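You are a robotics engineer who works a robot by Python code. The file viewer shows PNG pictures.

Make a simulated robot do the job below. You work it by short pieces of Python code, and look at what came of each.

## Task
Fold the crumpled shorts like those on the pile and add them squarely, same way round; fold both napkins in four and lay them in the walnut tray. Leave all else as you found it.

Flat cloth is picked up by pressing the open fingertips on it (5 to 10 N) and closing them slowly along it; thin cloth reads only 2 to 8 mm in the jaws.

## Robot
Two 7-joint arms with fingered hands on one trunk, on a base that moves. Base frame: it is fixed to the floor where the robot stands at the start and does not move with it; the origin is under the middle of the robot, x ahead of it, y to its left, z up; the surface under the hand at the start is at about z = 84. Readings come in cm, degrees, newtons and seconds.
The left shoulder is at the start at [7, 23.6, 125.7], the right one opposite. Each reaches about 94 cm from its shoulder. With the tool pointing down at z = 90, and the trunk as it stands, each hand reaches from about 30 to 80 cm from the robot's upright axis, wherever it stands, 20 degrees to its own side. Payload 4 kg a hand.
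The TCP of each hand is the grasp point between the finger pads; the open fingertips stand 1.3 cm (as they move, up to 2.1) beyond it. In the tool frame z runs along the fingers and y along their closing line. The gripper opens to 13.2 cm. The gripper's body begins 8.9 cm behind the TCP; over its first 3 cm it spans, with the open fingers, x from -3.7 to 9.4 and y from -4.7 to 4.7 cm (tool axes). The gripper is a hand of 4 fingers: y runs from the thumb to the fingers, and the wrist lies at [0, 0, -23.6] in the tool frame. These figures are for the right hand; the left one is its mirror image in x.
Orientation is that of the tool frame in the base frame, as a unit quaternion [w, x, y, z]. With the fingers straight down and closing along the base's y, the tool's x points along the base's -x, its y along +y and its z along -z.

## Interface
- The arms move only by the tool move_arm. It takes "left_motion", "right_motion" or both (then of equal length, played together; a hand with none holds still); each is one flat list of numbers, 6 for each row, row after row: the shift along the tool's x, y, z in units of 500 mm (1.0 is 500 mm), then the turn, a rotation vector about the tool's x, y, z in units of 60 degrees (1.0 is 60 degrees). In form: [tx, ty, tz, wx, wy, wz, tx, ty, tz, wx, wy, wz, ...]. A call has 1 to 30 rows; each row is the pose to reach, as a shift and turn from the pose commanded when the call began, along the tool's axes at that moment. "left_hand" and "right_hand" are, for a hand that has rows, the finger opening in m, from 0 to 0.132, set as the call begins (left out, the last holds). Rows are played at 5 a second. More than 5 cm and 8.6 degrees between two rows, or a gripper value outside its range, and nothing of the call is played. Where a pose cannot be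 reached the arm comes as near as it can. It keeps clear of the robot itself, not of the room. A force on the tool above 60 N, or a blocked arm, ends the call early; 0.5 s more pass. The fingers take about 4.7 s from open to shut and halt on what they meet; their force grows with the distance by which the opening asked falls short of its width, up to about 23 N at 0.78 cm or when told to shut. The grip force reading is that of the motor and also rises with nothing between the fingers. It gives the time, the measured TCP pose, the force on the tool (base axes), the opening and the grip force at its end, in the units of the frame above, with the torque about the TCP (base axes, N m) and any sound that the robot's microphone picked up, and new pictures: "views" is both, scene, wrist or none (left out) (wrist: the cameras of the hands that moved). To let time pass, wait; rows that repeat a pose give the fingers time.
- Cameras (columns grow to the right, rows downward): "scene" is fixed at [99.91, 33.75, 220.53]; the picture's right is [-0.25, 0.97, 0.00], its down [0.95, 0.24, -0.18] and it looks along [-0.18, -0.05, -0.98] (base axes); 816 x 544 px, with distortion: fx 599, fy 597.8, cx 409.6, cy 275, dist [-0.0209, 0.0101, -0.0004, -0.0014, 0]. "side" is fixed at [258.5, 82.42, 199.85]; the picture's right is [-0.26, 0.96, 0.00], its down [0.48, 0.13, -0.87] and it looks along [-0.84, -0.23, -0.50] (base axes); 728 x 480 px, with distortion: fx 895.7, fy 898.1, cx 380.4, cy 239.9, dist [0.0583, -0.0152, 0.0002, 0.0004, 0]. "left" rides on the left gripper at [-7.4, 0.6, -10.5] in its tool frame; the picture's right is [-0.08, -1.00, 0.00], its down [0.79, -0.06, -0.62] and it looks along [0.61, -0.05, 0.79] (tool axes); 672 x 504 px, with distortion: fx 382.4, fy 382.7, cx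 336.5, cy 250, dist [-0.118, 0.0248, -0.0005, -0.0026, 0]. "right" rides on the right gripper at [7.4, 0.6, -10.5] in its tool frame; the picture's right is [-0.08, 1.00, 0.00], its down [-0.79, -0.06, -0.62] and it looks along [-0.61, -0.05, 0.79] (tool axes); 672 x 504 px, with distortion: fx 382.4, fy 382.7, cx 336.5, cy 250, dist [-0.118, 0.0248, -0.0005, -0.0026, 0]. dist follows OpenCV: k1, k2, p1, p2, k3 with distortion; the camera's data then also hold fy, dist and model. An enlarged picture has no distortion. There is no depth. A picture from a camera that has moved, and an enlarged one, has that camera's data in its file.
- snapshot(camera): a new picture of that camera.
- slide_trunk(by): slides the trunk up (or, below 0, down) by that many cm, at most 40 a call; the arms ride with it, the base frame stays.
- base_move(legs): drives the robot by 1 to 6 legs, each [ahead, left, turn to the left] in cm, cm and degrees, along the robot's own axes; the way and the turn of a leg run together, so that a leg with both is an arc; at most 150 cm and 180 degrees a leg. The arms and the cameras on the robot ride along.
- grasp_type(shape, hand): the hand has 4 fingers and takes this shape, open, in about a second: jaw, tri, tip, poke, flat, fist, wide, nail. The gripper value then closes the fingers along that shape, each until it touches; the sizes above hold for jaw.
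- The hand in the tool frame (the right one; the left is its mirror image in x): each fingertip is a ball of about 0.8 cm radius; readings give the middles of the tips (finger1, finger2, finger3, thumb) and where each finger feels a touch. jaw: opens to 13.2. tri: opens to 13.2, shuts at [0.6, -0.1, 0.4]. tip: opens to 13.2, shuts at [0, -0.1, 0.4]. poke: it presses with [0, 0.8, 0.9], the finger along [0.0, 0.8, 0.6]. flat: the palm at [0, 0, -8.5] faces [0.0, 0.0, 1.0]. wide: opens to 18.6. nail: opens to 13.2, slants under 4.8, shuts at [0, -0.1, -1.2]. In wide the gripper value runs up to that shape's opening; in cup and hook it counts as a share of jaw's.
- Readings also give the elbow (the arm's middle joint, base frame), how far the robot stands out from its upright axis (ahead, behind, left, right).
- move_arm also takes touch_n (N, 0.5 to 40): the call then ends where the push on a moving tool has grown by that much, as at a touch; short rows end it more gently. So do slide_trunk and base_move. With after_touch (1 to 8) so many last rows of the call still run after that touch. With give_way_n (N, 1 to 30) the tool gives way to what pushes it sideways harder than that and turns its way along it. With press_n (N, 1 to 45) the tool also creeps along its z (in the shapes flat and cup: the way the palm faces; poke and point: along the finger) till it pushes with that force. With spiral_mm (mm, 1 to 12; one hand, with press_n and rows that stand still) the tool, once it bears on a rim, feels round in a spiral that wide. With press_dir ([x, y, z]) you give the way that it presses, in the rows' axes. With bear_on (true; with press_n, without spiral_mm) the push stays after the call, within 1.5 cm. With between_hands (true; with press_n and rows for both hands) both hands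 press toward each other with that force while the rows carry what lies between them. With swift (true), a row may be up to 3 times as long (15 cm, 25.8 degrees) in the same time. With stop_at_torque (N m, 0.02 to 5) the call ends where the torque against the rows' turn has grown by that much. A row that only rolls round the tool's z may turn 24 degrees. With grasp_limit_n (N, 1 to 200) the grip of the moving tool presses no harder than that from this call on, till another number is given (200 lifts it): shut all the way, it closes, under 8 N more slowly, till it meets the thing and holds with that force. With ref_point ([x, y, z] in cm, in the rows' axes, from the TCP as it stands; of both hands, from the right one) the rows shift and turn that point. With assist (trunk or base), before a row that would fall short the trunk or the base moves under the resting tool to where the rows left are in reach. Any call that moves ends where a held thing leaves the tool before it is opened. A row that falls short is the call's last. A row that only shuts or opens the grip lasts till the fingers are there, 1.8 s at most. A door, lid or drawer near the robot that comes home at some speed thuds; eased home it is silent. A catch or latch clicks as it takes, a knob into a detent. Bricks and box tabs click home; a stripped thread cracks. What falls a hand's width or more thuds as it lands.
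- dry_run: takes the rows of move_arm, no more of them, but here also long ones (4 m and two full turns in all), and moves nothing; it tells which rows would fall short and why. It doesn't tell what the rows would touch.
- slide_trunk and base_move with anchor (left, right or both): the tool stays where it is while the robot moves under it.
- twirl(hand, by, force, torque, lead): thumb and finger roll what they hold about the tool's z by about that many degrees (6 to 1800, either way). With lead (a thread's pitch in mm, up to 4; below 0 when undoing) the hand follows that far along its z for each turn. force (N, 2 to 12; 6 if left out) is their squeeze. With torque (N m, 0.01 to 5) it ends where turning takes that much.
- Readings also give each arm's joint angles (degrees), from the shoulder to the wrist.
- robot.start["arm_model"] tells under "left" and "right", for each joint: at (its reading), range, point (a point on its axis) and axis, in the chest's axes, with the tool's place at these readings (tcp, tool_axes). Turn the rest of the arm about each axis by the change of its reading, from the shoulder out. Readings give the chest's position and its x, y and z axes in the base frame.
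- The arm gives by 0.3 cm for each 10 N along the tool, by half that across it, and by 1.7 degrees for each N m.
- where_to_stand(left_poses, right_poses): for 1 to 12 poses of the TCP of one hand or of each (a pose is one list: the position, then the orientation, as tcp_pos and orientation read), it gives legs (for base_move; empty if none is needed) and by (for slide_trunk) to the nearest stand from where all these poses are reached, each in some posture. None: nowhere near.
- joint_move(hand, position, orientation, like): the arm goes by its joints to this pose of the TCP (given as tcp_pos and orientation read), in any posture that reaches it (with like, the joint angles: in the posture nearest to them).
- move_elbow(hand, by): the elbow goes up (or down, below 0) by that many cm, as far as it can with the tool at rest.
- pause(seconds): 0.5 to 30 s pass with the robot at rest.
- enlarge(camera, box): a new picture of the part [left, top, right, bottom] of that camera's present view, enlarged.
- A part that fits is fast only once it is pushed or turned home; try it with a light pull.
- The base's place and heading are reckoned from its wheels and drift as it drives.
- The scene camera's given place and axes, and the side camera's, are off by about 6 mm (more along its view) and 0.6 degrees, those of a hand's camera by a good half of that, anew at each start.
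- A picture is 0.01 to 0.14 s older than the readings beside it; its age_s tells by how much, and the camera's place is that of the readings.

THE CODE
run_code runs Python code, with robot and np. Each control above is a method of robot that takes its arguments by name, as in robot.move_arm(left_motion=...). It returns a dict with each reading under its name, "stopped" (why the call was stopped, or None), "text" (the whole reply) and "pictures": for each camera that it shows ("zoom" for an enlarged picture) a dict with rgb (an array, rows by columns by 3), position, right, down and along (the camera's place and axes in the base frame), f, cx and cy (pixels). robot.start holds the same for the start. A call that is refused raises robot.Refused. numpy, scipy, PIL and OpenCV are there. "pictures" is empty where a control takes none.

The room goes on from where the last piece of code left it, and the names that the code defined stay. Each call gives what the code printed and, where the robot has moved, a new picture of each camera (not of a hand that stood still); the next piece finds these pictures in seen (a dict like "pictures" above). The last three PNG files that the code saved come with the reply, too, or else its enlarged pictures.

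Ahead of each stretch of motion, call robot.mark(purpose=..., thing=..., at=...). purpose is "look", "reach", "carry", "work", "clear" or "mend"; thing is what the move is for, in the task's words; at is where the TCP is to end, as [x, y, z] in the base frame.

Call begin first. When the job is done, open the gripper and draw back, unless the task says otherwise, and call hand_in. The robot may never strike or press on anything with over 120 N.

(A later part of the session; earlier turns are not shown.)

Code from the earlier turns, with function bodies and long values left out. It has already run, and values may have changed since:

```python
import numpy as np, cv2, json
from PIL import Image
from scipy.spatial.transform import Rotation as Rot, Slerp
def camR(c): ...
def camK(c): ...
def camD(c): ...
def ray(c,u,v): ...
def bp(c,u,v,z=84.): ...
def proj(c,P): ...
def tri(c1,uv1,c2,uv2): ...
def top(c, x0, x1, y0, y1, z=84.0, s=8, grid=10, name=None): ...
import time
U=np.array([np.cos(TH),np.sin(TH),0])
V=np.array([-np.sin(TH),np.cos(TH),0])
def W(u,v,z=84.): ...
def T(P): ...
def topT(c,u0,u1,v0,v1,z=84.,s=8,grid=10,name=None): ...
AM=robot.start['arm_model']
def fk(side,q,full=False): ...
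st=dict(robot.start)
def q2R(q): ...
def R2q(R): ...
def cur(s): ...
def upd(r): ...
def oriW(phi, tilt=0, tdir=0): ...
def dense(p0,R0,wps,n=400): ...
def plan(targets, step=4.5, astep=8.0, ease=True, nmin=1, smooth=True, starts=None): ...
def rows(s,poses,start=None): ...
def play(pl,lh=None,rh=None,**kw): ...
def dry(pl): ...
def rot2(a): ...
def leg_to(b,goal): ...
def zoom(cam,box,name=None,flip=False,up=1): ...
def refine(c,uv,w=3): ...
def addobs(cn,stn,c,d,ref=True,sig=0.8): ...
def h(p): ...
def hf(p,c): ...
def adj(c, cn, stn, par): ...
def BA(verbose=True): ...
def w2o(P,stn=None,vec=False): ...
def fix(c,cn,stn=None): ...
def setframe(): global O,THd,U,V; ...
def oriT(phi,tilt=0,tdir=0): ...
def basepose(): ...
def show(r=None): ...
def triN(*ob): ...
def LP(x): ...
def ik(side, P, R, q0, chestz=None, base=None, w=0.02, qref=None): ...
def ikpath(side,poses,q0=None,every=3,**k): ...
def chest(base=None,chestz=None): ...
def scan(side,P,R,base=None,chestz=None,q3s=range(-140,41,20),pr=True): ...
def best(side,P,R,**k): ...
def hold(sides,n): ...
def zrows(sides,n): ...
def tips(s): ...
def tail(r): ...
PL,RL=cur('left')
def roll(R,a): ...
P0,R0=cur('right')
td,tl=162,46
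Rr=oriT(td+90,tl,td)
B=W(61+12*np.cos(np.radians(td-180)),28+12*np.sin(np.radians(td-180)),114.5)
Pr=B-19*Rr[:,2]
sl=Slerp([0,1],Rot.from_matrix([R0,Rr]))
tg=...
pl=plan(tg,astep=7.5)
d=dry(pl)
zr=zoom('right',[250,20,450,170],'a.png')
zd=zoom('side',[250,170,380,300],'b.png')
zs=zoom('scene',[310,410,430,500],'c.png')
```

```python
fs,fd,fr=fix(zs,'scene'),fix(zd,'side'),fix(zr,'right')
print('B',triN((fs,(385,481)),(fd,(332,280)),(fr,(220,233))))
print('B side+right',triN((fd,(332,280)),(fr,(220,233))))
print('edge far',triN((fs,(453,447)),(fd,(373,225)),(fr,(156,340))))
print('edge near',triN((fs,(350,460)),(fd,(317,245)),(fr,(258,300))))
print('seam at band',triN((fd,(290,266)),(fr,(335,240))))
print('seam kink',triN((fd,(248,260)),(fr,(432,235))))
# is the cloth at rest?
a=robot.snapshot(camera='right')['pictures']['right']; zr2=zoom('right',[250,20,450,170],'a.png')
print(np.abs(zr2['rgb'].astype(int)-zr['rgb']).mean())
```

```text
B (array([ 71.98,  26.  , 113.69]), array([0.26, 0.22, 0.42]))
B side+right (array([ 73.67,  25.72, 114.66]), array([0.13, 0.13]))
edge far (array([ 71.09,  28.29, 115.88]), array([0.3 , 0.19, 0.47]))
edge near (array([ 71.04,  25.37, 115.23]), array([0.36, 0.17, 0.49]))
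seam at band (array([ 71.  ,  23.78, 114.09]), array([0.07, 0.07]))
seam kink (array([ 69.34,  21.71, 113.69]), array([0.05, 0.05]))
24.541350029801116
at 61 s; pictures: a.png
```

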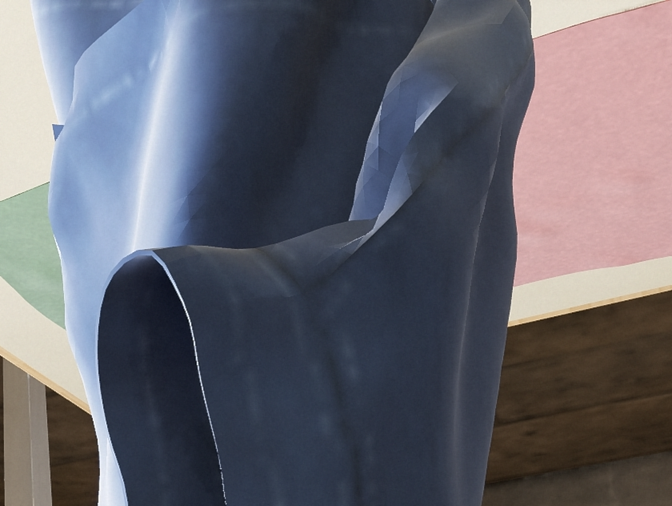

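```python
ims=[];cams=[]
for i in range(4):
    a=zoom('scene',[335,455,395,495]); b=zoom('side',[275,220,335,260]); c=zoom('right',[290,60,380,128])
    cams.append((a,b,c))
    ims.append(np.hstack([cv2.resize(x['rgb'],(int(x['rgb'].shape[1]*270/x['rgb'].shape[0]),270)) for x in (a,b,c)]))
Image.fromarray(np.vstack(ims)).save('a.png'); print([x['rgb'].shape for x in cams[0]])
for td,tl in ((185,46),(195,46),(205,46)):
    print(td,best('right',W(71.2,25.7,115.4),oriT(td+90,tl,td)))
```

```text
[(542, 816, 3), (479, 728, 3), (506, 672, 3)]
185 m  42 [  90.   39. -105.  100.  -36.   22.  -28.] [115.   9. 145.]
195 m  42 [  91.   35. -105.   93.  -41.   32.  -38.] [112.  10. 145.]
205 m  36 [  91.   29. -105.   84.  -48.   41.  -50.] [109.  12. 145.]
at 64 s; pictures: a.png
```

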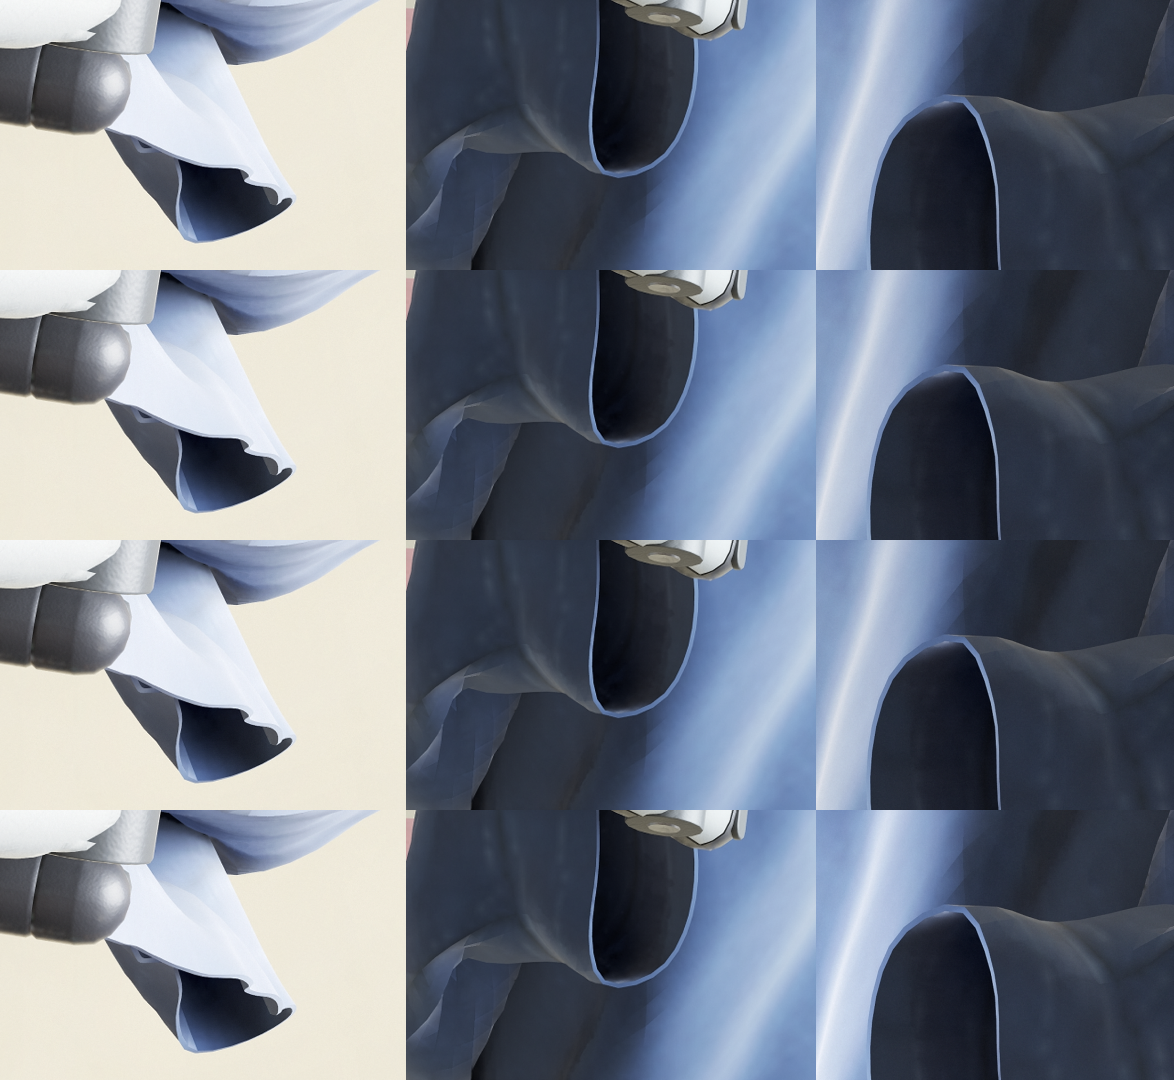

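```python
a,b,c=cams[-1]; fs,fd,fr=fix(a,'scene'),fix(b,'side'),fix(c,'right')
ps=lambda x,y:(x*2.007,(y-810)*2.007); pd=lambda x,y:((x-406)*1.774,(y-810)*1.774); pr_=lambda x,y:((x-816)*1.874,(y-810)*1.874)
print('B',triN((fs,ps(200,1051)),(fd,pd(612,985)),(fr,pr_(957,908))))
print('far',triN((fs,ps(294,1011)),(fd,pd(696,880)),(fr,pr_(869,1040))))
print('band',triN((fd,pd(540,958)),(fr,pr_(1060,924))))
td,tl=200,46; Rg=oriT(td+90,tl,td); G=W(71.0,26.1,115.3)
P0,R0=cur('right')
tg={'right':[(G-7*Rg[:,2],oriT(td+88,tl,td-2)),(G-1.5*Rg[:,2],Rg)]}
pl=plan(tg,step=2.5,astep=5); d=dry(pl)
```

```text
B (array([ 71.92,  25.56, 113.69]), array([0.07, 0.15, 0.13]))
far (array([ 71.  ,  28.17, 115.92]), array([0.03, 0.21, 0.21]))
band (array([ 70.99,  23.68, 114.15]), array([0.07, 0.07]))
11 rows; every row is in reach
right fingertips at the last pose, as now bent (base frame): [[127.6, 25.8, 114.3], [126.5, 24.7, 116.0], [125.3, 23.6, 117.6], [115.9, 35.3, 116.1]]
at 64 s; pictures: scene, side
```

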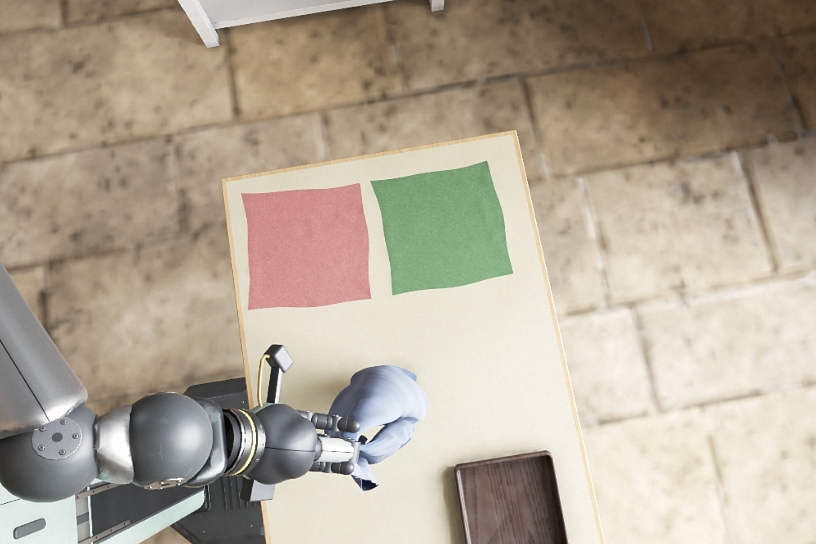

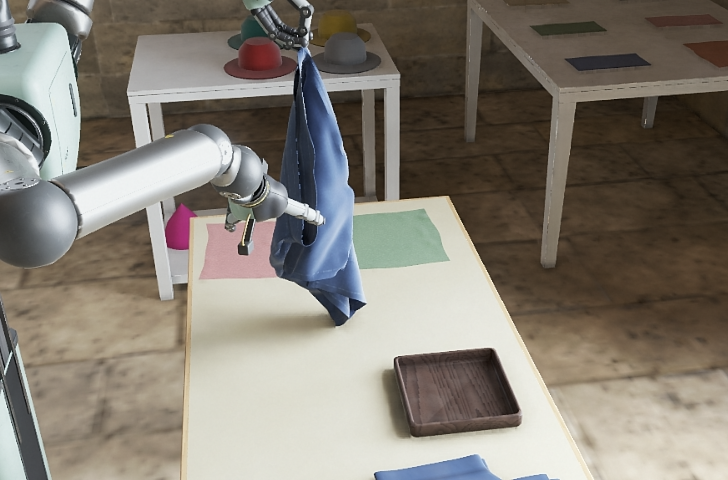

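```python
td,tl=210,46; Rg=oriT(td+90,tl,td); G=W(70.6,25.7,115.1)
tg={'right':[(G-7*Rg[:,2]+0.7*V,oriT(td+85,tl,td-5)),(G,Rg)]}
pl=plan(tg,step=2.2,astep=5); d=dry(pl)
if 'every row' in d['text']:
    robot.mark(purpose='reach',thing='second waistband corner of the shorts',at=LP(G))
    r=play(pl,rh=7.0); show(r); print(tail(r)); print(tips('right'))
    zr=zoom('right',[200,100,480,310],'a.png'); zs=zoom('scene',[320,445,410,505],'b.png')
```

```text
14 rows; every row is in reach
right fingertips at the last pose, as now bent (base frame): [[127.3, 25.7, 113.1], [126.4, 24.4, 114.8], [125.4, 23.0, 116.4], [114.2, 32.9, 114.8]]
t 66.8 stopped: None base [ 70.9  -26.36  89.64] chest z 145.77
  left T [ 60.72  28.17 149.43] phiT -107.0 tilt 31.9 F [0.4, 0.0, -2.0] w 0.0 g 22.8 q [153.1, 33.3, -114.6, 111.2, -64.0, 25.1, -24.4] elb [ 30.81  -3.83 172.51]
  right T [ 70.49  25.72 115.14] phiT -59.7 tilt 46.0 F [0.2, -0.5, 0.9] w 6.99 g 0.2 q [102.2, 23.2, -126.2, 84.3, -25.1, 50.5, -39.9] elb [106.13  12.59 151.01]
["right joints allow a turn about the tool's z of: [240.0, -150.0]"]
[[ 73.74  22.66 113.16]
 [ 72.31  21.88 114.8 ]
 [ 70.89  21.19 116.47]
 [ 67.88  29.46 114.87]]
at 67 s; pictures: scene, right, side, a.png, b.png
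```

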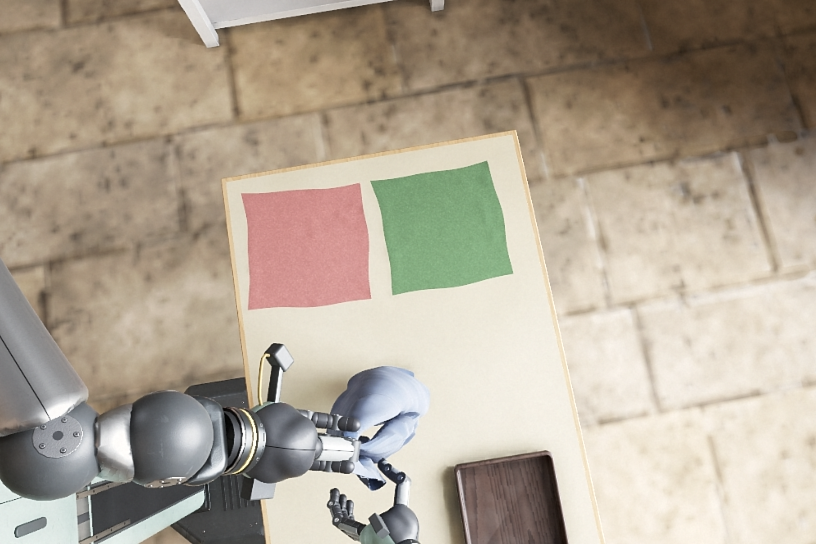

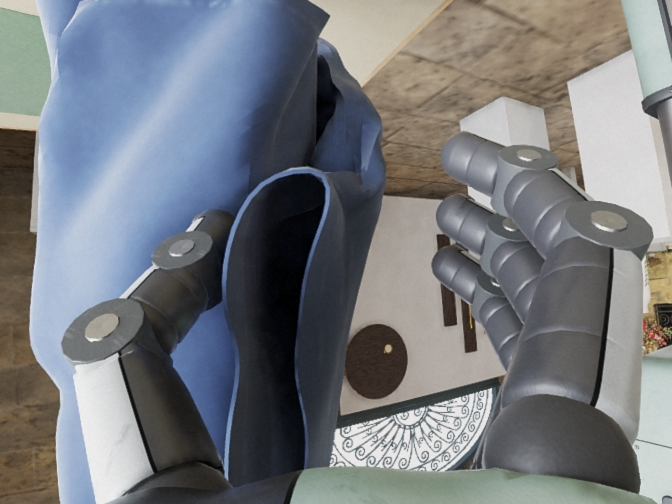

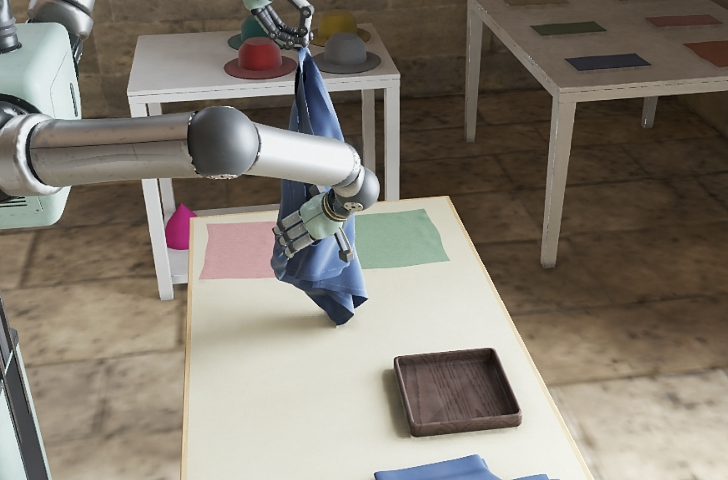

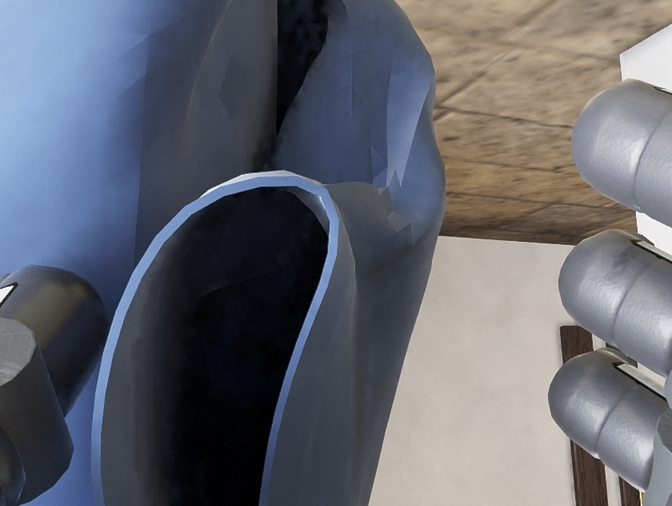

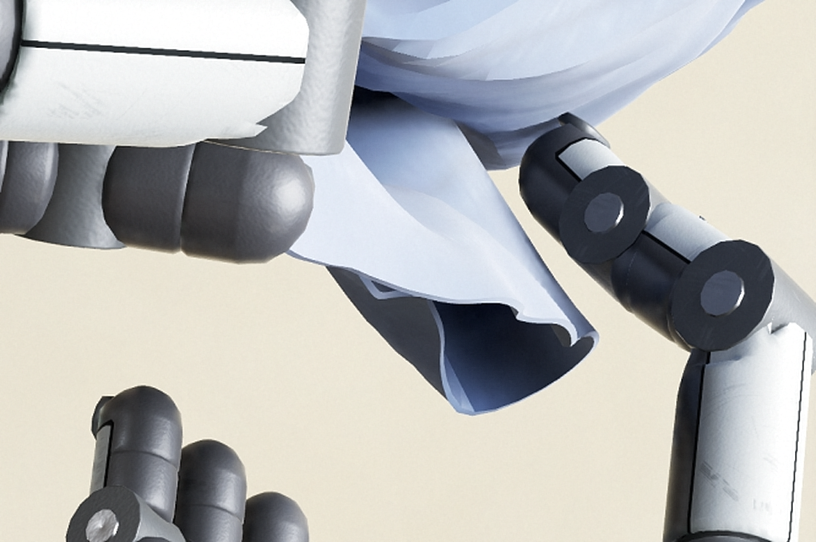

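```python
P,R=cur('right'); Pn=P-1.0*R[:,1]+0.1*R[:,2]
pl={'right':[(P+(Pn-P)*min(1,(i+1)/4),R) for i in range(14)]}
r=play(pl,rh=0); show(r); print(tail(r)); print(st['right_fingertips'])
zr=zoom('right',[200,100,480,310],'a.png'); zs=zoom('scene',[330,445,420,505],'b.png')
```

```text
t 71.7 stopped: None base [ 70.9  -26.36  89.64] chest z 145.77
  left T [ 60.75  28.17 149.4 ] phiT -107.0 tilt 31.9 F [0.6, 0.2, -3.2] w 0.0 g 22.9 q [153.1, 33.3, -114.6, 111.2, -64.0, 25.1, -24.4] elb [ 30.81  -3.83 172.51]
  right T [ 69.98  26.53 115.02] phiT -59.7 tilt 46.1 F [-0.3, -0.8, 1.4] w 0.0 g 23.1 q [101.6, 21.7, -126.0, 81.7, -25.1, 51.6, -39.9] elb [105.32  12.97 150.7 ]
['left_mean force: [0.5, 0.07, -2.25]', 'right_mean force: [-0.21, -0.77, 0.84]', "right joints allow a turn about the tool's z of: [240.0, -150.0]"]
[[2.3, -0.78, -0.02], [0.0, 1.42, 0.85], [-2.34, -0.41, 0.2], [0.03, -0.29, 0.25]]
at 72 s; pictures: scene, right, side, a.png, b.png
```

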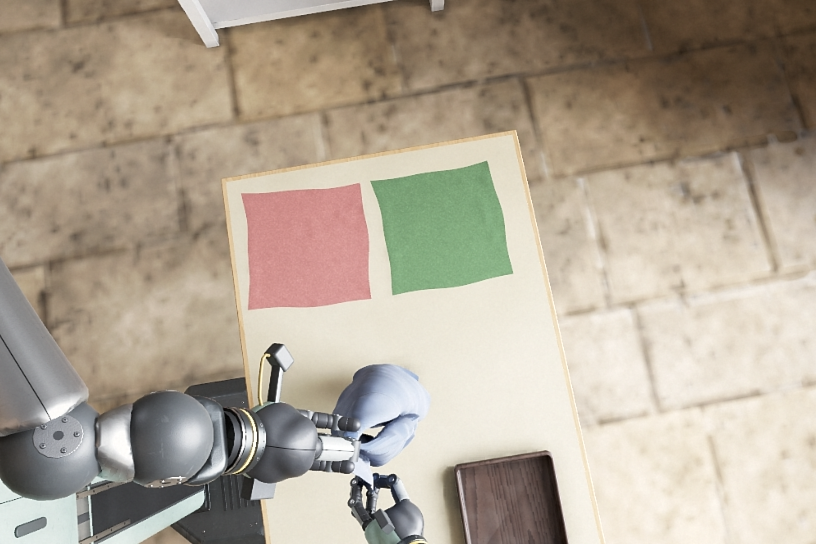

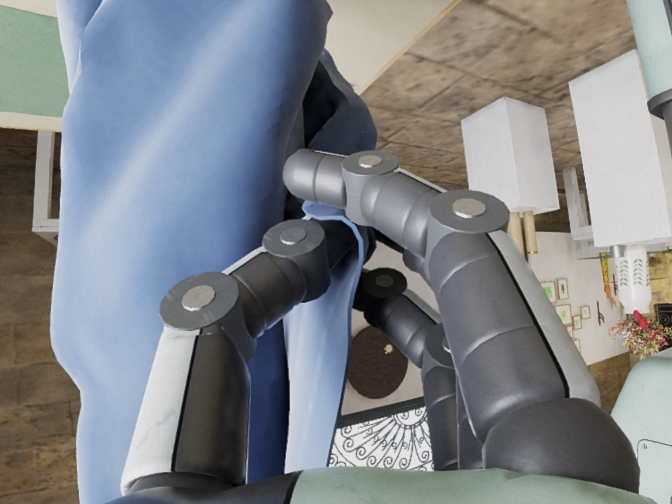

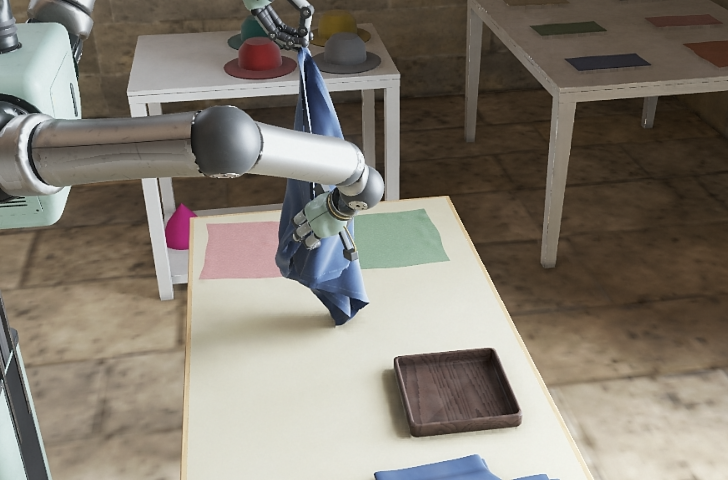

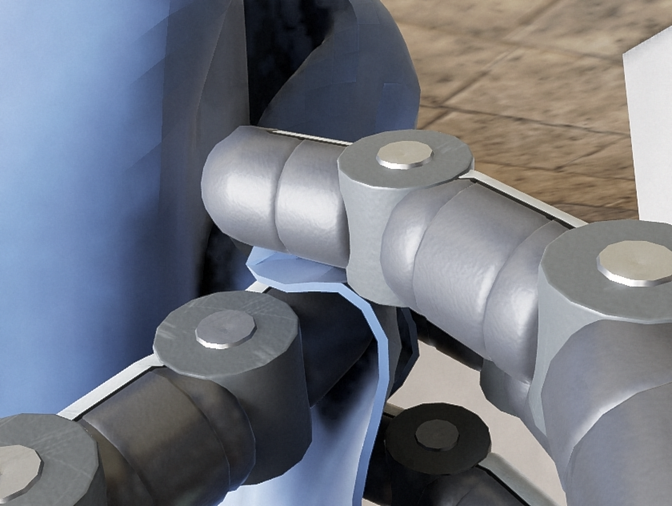

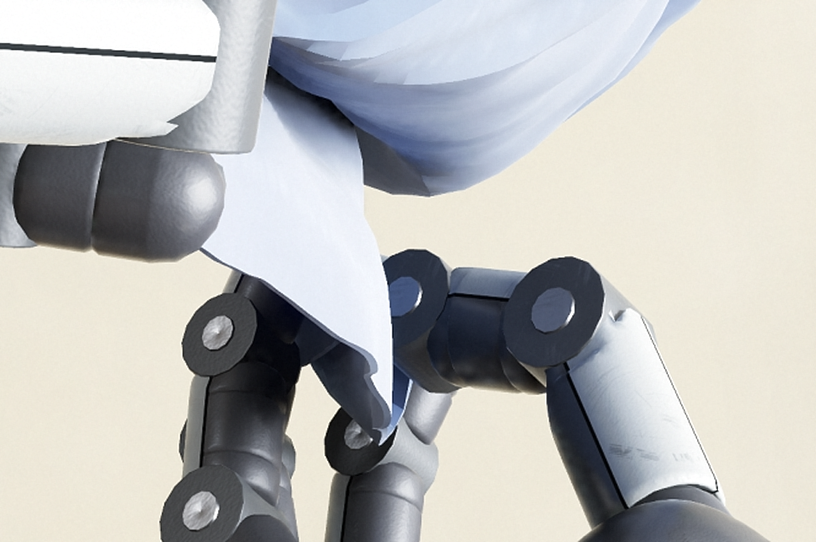

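```python
def rodr(a,th):
    K=np.array([[0,-a[2],a[1]],[a[2],0,-a[0]],[-a[1],a[0],0]]); return np.eye(3)+np.sin(th)[:,None,None]*K+(1-np.cos(th))[:,None,None]*(K@K)
def fkb(side,Q):
    m=AM[side]; n=len(Q); R=np.tile(np.eye(3),(n,1,1)); t=np.zeros((n,3)); pts=[];axs=[]
    for i in range(7):
        a=np.array(m['axis'][i]);a=a/np.linalg.norm(a);p=np.array(m['point'][i])
        pts.append(R@p+t); axs.append(R@a); Ri=rodr(a,np.radians(Q[:,i]-m['at'][i]))
        t=np.einsum('nij,nj->ni',R,p-Ri@p)+t; R=R@Ri
    return R@np.array(m['tcp'])+t,R@np.array(m['tool_axes']).T,np.stack(pts,1),np.stack(axs,1)
Q3=np.arange(-145,31,5.)
def solveb(side,Pl,Rl):
    # Pl (n,3), Rl (n,3,3) in chest frame -> Q (n,len(Q3),7), margin
    n=len(Pl);k=len(Q3); q3=np.tile(Q3,n); P=np.repeat(Pl,k,0); R=np.repeat(Rl,k,0)
    Q=np.stack([40-0.5*q3,15+0*q3,q3,80+0*q3,0.5*q3,-60-0.6*q3,0*q3],1); idx=[0,1,3,4,5]
    for it in range(28):
        p,A,pts,axs=fkb(side,Q); z=A[:,:,2]
        e=np.concatenate([P-p,(R[:,:,2]-z)*30],1)
        J=np.concatenate([np.cross(axs[:,idx],p[:,None]-pts[:,idx]),np.cross(axs[:,idx],z[:,None])*30],2)
        H=J@J.transpose(0,2,1)+np.eye(5)*(20 if it<6 else 1.0); dq=np.linalg.solve(H,(J@e[:,:,None]))[:,:,0]
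        dq/=np.maximum(1,np.abs(dq).max(1,keepdims=True)/0.4); Q[:,idx]+=np.degrees(dq); Q[:,3]=np.clip(Q[:,3],8,175)
    p,A,pts,axs=fkb(side,Q); err=np.linalg.norm(np.concatenate([P-p,(R[:,:,2]-A[:,:,2])*30],1),axis=1)
    an=np.degrees(np.arctan2((np.cross(A[:,:,1],R[:,:,1])*A[:,:,2]).sum(1),(A[:,:,1]*R[:,:,1]).sum(1))); Q[:,6]=an*(1 if side=='right' else -1)
    rg=np.array(AM[side]['range']); rg=rg.copy(); rg[3,0]=20
    m=np.minimum(Q-rg[:,0],rg[:,1]-Q).min(1); m[err>0.3]=-99
    return Q.reshape(n,k,7),m.reshape(n,k),pts[:,3].reshape(n,k,3)
def pathmargin(side,poses,base=None,chestz=None,pr=False,q3start=None):
    cp,CA=chest(base,chestz); Pl=np.array([CA.T@(p-cp) for p,R in poses]); Rl=np.array([CA.T@R for p,R in poses])
    Q,m,el=solveb(side,Pl,Rl); n,k=m.shape; Vv=m[0].copy(); bk=[]
    if q3start is not None: Vv[np.abs(Q3-q3start)>13]=-200
    for i in range(1,n):
        ok=np.abs(Q[i][:,None]-Q[i-1][None]).max(2)<35
        M=np.where(ok,Vv[None],-200); j=(M+1e-3*m[i-1][None]).argmax(1); bk.append(j); Vv=np.minimum(M[np.arange(k),j],m[i])
    j=int((Vv+1e-3*m[-1]).argmax()); res=Vv[j]; js=[j]
    for b in bk[::-1]: js.append(b[js[-1]])
    js=js[::-1]
    if pr:
        for i in sorted(set(list(range(0,n,max(1,n//6)))+[n-1])): print('   ',T(poses[i][0]).round(0),Q[i,js[i]].round(0),'m %.0f'%m[i,js[i]],T(CA@el[i,js[i]]+cp).round(0))
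    return res
def lay(side,uc,phi,t0,t1,td,v0=41,v1=-5):
    out=[]
    for a in np.linspace(0,1,14): out.append((W(uc,v0+(v1-v0)*a,134+(87-134)*a),oriT(phi,t0+(t1-t0)*a,td)))
    return out
t0=time.time()
for bv in (-26.4,-32,-38,-44):
  for cz in (145.8,136):
    for (a,b) in ((35,0),(35,15),(45,30)):
        print(bv,cz,a,b,'L70 %.0f'%pathmargin('left',lay('left',52.4,70,a,b,80),(70.5,bv,90),cz),'L-90 %.0f'%pathmargin('left',lay('left',52.4,-90,a,b,80),(70.5,bv,90),cz),'R %.0f'%pathmargin('right',lay('right',87.6,270,a,b,100),(70.5,bv,90),cz))
print(time.time()-t0)
```

```text
-26.4 145.8 35 0 L70 10 L-90 10 R 10
-26.4 145.8 35 15 L70 6 L-90 6 R 6
-26.4 145.8 45 30 L70 1 L-90 -0 R -200
-26.4 136 35 0 L70 -1 L-90 -1 R -1
-26.4 136 35 15 L70 -200 L-90 -7 R -7
-26.4 136 45 30 L70 -10 L-90 -200 R -200
-32 145.8 35 0 L70 19 L-90 19 R 19
-32 145.8 35 15 L70 14 L-90 14 R 14
-32 145.8 45 30 L70 9 L-90 9 R 9
-32 136 35 0 L70 8 L-90 8 R 8
-32 136 35 15 L70 1 L-90 1 R 2
-32 136 45 30 L70 -200 L-90 -3 R -3
-38 145.8 35 0 L70 26 L-90 26 R 26
-38 145.8 35 15 L70 23 L-90 23 R 23
-38 145.8 45 30 L70 17 L-90 17 R 18
-38 136 35 0 L70 17 L-90 17 R 18
-38 136 35 15 L70 10 L-90 10 R 11
-38 136 45 30 L70 5 L-90 3 R 5
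-44 145.8 35 0 L70 24 L-90 24 R 23
-44 145.8 35 15 L70 24 L-90 24 R 23
-44 145.8 45 30 L70 26 L-90 26 R 26
-44 136 35 0 L70 12 L-90 12 R 10
-44 136 35 15 L70 12 L-90 12 R 10
-44 136 45 30 L70 14 L-90 14 R 14
6.043955326080322
at 72 s; pictures: none, as the robot has not moved
```

```python
def arc(p0,p1,hgt,phi,tl=0,td=90,n=12):
    out=[]
    for a in np.linspace(0,np.pi,n):
        s=(1-np.cos(a))/2; p=np.array(p0)*(1-s)+np.array(p1)*s; out.append((W(p[0],p[1],85.4+hgt*np.sin(a)),oriT(phi,tl,td)))
    return out
res=[]
for bu in (55,62,70,78,85):
  for bv in (-24,-30,-36):
    for bh in (60,75,90,105,120):
      for cz in (126,136):
        for far in ('right','left'):
            near='left' if far=='right' else 'right'
            mf=max(pathmargin(far,arc((99,38),(42,38),22,ph,tl,90,8),(bu,bv,bh),cz) for ph in((180,) if far=='right' else (0,)) for tl in (0,15))
            if mf<3: continue
            mn=max(pathmargin(near,arc((90,2.5),(50,2.5),16,ph,0,90,8),(bu,bv,bh),cz) for ph in((180,) if near=='right' else (0,)))
            res.append((round(min(mf,mn),1),round(mf),round(mn),bu,bv,bh,cz,far))
res.sort(reverse=True)
for x in res[:20]: print(x)
```

```text
(np.float64(-20.8), 11, -21, 70, -24, 120, 136, 'right')
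(np.float64(-21.5), 12, -21, 70, -24, 60, 136, 'left')
(np.float64(-22.2), 5, -22, 55, -24, 90, 136, 'right')
(np.float64(-22.4), 3, -22, 85, -24, 90, 136, 'left')
(np.float64(-24.4), 13, -24, 62, -24, 105, 136, 'right')
(np.float64(-25.3), 10, -25, 78, -24, 75, 136, 'left')
(np.float64(-29.0), 6, -29, 70, -30, 120, 126, 'right')
(np.float64(-29.7), 12, -30, 62, -24, 105, 126, 'right')
(np.float64(-30.1), 7, -30, 70, -30, 60, 126, 'left')
(np.float64(-30.5), 6, -30, 55, -24, 90, 126, 'right')
(np.float64(-30.9), 12, -31, 78, -24, 75, 126, 'left')
(np.float64(-31.3), 5, -31, 85, -24, 90, 126, 'left')
(np.float64(-31.5), 5, -31, 62, -30, 105, 126, 'right')
(np.float64(-32.1), 3, -32, 78, -30, 75, 126, 'left')
(np.float64(-33.4), 7, -33, 62, -24, 120, 136, 'right')
(np.float64(-33.9), 8, -34, 78, -24, 60, 136, 'left')
(np.float64(-40.9), 6, -41, 62, -36, 120, 126, 'right')
(np.float64(-42.7), 7, -43, 78, -36, 60, 126, 'left')
(np.float64(-53.4), 8, -53, 85, -24, 75, 126, 'left')
(np.float64(-53.6), 8, -54, 55, -24, 105, 126, 'right')
at 72 s; pictures: none, as the robot has not moved
```

```python
robot.mark(purpose='work',thing='shorts: spread by both waistband corners',at=LP(W(87.5,38,138)))
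lg=leg_to(basepose(),[70.5,-37,90]); print(lg)
r=upd(robot.base_move(legs=[lg])); show(r); print(tail(r))
PL,RL=cur('left'); PR,RR=cur('right')
def slerp(Ra,Rb,a): return Slerp([0,1],Rot.from_matrix([Ra,Rb]))(a).as_matrix()
RLg=oriT(72,35,80); RRg=oriT(270,35,100); PLg=W(53,38,139)
d0=PR-PL; wl=[];wr=[]
for a in np.linspace(0,1,6)[1:]:
    pl_=PL+(PLg-PL)*a
    dd=Rot.from_rotvec(np.cross(d0,U)/np.linalg.norm(np.cross(d0,U))*a*np.arccos(d0@U/np.linalg.norm(d0))).apply(d0); dd*= (35.0-2.5*np.sin(np.pi*a))/np.linalg.norm(dd)
    ph=-107+(72+107)*a
    wl.append((pl_,oriT(ph,32+3*a,70+10*a))); wr.append((pl_+dd,slerp(RR,RRg,a)))
pl=plan({'left':wl,'right':wr},step=3.5,astep=8.2); d=dry(pl)
print([round(np.linalg.norm(a[0]-b[0]),1) for a,b in zip(pl['left'],pl['right'])])
print(pathmargin('left',pl['left'],pr=True),pathmargin('right',pl['right'],pr=True))
```

```text
[-10.640227863935845, 0.36432978968650714, 0.3638146042591046]
t 74.1 stopped: None base [ 70.37 -37.62  89.64] chest z 145.78
  left T [ 59.91  16.57 149.63] phiT -106.8 tilt 32.2 F [0.2, -0.1, -2.7] w 0.0 g 23.2 q [153.1, 33.3, -114.7, 111.1, -64.0, 25.0, -24.4] elb [ 30.2  -15.04 172.5 ]
  right T [ 69.17  15.13 115.21] phiT -59.5 tilt 46.0 F [-0.8, -0.7, 1.9] w 0.0 g 22.4 q [101.5, 21.7, -126.0, 81.7, -25.1, 51.6, -39.9] elb [104.59   2.2  150.61]
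[]
23 rows; every row is in reach
left fingertips at the last pose, as now bent (base frame): [[101.7, 32.3, 138.0], [99.1, 34.1, 138.6], [97.2, 31.6, 138.4], [99.4, 32.6, 138.5]]
right fingertips at the last pose, as now bent (base frame): [[132.7, 49.4, 139.1], [131.1, 47.1, 137.4], [128.7, 47.1, 139.1], [130.7, 48.1, 138.8]]
[np.float64(35.4), np.float64(34.8), np.float64(34.3), np.float64(33.9), np.float64(33.5), np.float64(33.2), np.float64(33.0), np.float64(32.8), np.float64(32.7), np.float64(32.6), np.float64(32.5), np.float64(32.5), np.float64(32.6), np.float64(32.6), np.float64(32.8), np.float64(33.0), np.float64(33.2), np.float64(33.5), np.float64(33.8), np.float64(34.1), np.float64(34.4), np.float64(34.8), np.float64(35.0)]
    [ 60.  17. 149.] [ 152.   34. -115.  110.  -64.   24.  -22.] m 18 [ 30. -15. 172.]
    [ 59.  20. 148.] [ 148.   34. -115.  107.  -65.   21.   -1.] m 19 [ 30. -13. 171.]
    [ 58.  23. 147.] [ 147.   32. -120.  104.  -60.   20.   21.] m 23 [ 31. -12. 171.]
    [ 57.  26. 145.] [ 143.   32. -120.  100.  -60.   17.   42.] m 24 [ 31. -10. 170.]
    [ 56.  29. 144.] [ 138.   31. -120.   95.  -60.   15.   62.] m 24 [ 32.  -9. 168.]
    [ 55.  32. 142.] [ 135.   30. -120.   90.  -59.   13.   83.] m 25 [ 32.  -7. 167.]
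    [ 54.  35. 141.] [ 131.   29. -120.   85.  -58.   12.  103.] m 26 [ 33.  -5. 166.]
    [ 53.  38. 139.] [ 127.   27. -120.   78.  -57.   11.  124.] m 27 [ 34.  -4. 164.]
    [ 53.  38. 139.] [ 126.   27. -120.   77.  -57.   11.  127.] m 27 [ 34.  -3. 164.]
    [ 70.  16. 116.] [  94.   24. -110.   78.  -47.   47.  -54.] m 37 [106.   2. 147.]
    [ 74.  19. 118.] [  98.   29. -110.   82.  -49.   41.  -52.] m 35 [109.   0. 149.]
    [ 78.  22. 120.] [ 103.   33. -110.   84.  -51.   35.  -50.] m 33 [111.  -1. 152.]
    [ 81.  25. 123.] [ 110.   35. -115.   86.  -49.   31.  -46.] m 32 [112.  -2. 155.]
    [ 83.  28. 126.] [ 114.   35. -115.   86.  -51.   25.  -44.] m 32 [112.  -3. 157.]
    [ 86.  31. 130.] [ 117.   34. -115.   84.  -54.   20.  -42.] m 30 [111.  -4. 159.]
    [ 87.  34. 134.] [ 120.   32. -115.   81.  -57.   15.  -40.] m 27 [110.  -4. 160.]
    [ 88.  37. 138.] [ 126.   26. -120.   77.  -56.   12.  -36.] m 27 [107.  -4. 163.]
    [ 88.  38. 139.] [ 126.   25. -120.   76.  -57.   12.  -35.] m 27 [106.  -4. 164.]
18.105189636326998 27.0
at 74 s; pictures: scene, right, left, side
```

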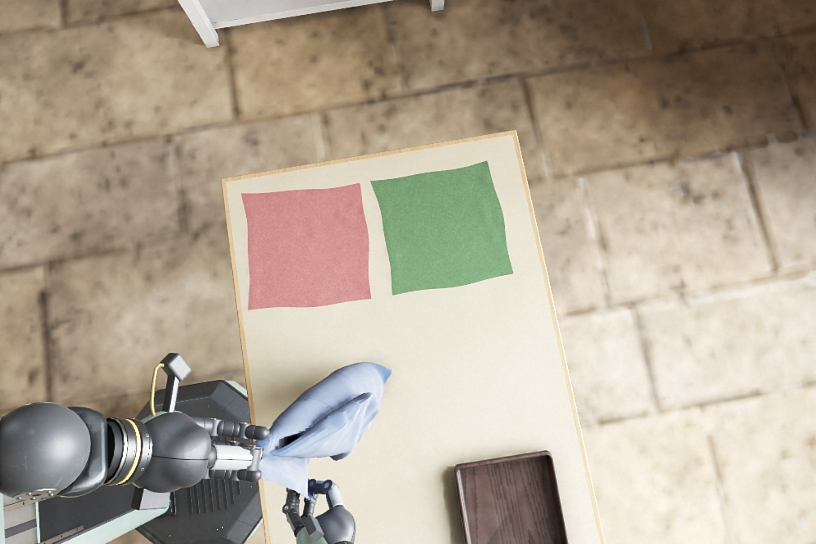

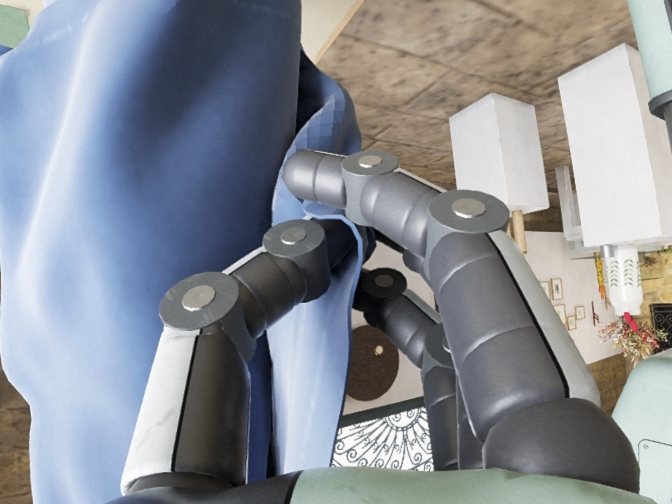

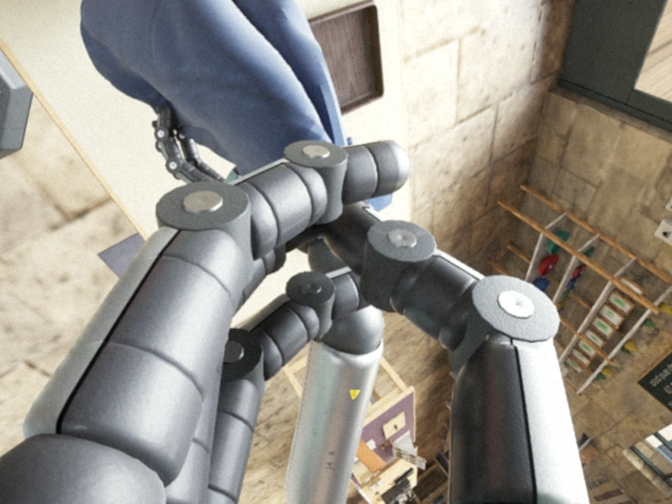

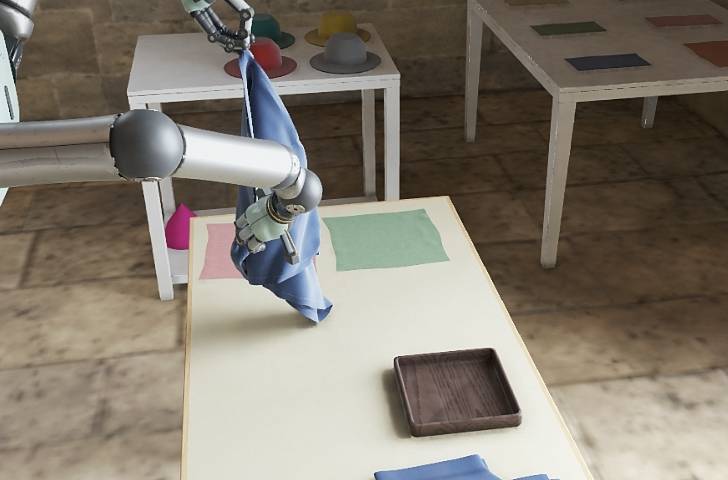

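```python
r=play(pl); show(r); print(tail(r))
```

```text
t 82.0 stopped: None base [ 69.94 -37.35  89.64] chest z 145.82
  left T [ 53.31  38.52 138.75] phiT 70.6 tilt 35.0 F [5.7, 2.5, -0.1] w 0.0 g 23.0 q [118.5, 29.5, -104.2, 76.0, -67.6, 2.8, 121.5] elb [ 32.53  -1.76 160.3 ]
  right T [ 87.74  38.5  138.82] phiT -91.8 tilt 34.9 F [-4.8, -2.4, -2.1] w 0.0 g 23.3 q [129.5, 24.5, -125.5, 78.7, -52.4, 14.0, -32.0] elb [106.11  -4.27 165.18]
["left joints allow a turn about the tool's z of: [310.0, -60.0]", "right joints allow a turn about the tool's z of: [220.0, -150.0]"]
at 82 s; pictures: scene, right, left, side
```

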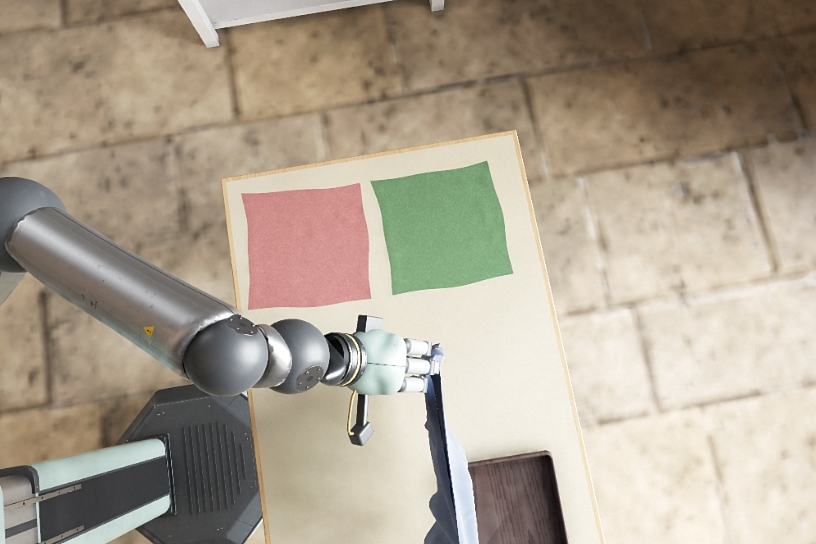

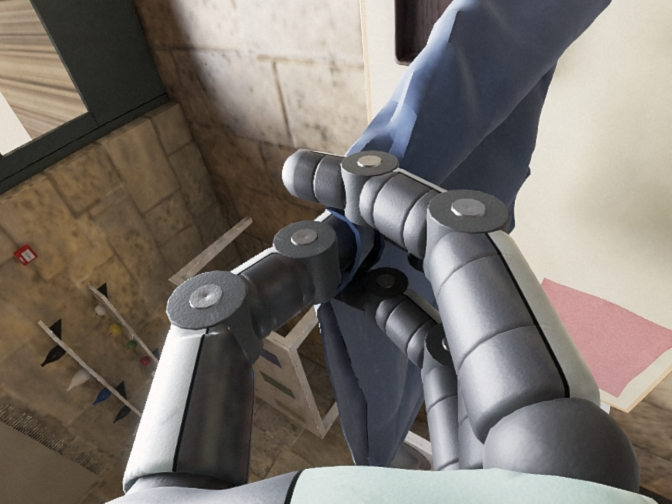

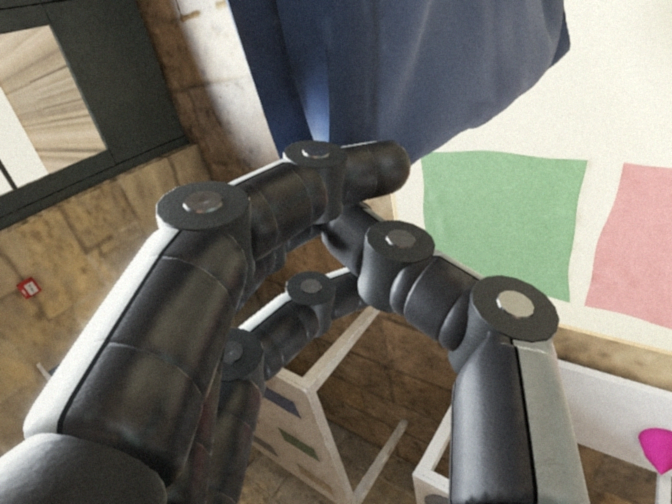

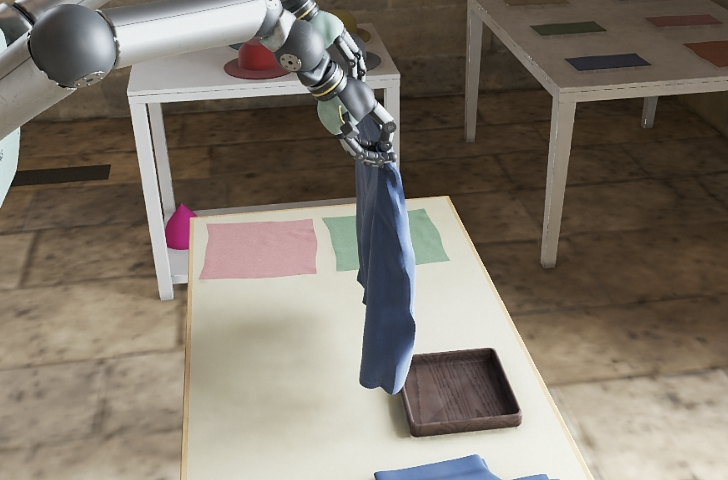

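```python
zd=zoom('side',[320,140,460,410],'a.png',up=2)
zs=zoom('scene',[390,330,520,544],'b.png',up=2)
a=robot.snapshot(camera='left')['pictures']['left']; b=robot.snapshot(camera='right')['pictures']['right']
Image.fromarray(np.hstack([a['rgb'],b['rgb']])).save('c.png')
fd=fix(robot.snapshot(camera='side')['pictures']['side'],'side')
for u in (42,70,98):
    print(u,[(zz,proj(fd,W(u,38,zz))[0].round(0)) for zz in (88,92,96)])
```

```text
42 [(88, array([350., 272.])), (92, array([350., 257.])), (96, array([349., 242.]))]
70 [(88, array([369., 342.])), (92, array([369., 326.])), (96, array([369., 310.]))]
98 [(88, array([394., 433.])), (92, array([394., 416.])), (96, array([394., 399.]))]
at 87 s; pictures: a.png, b.png, c.png
```

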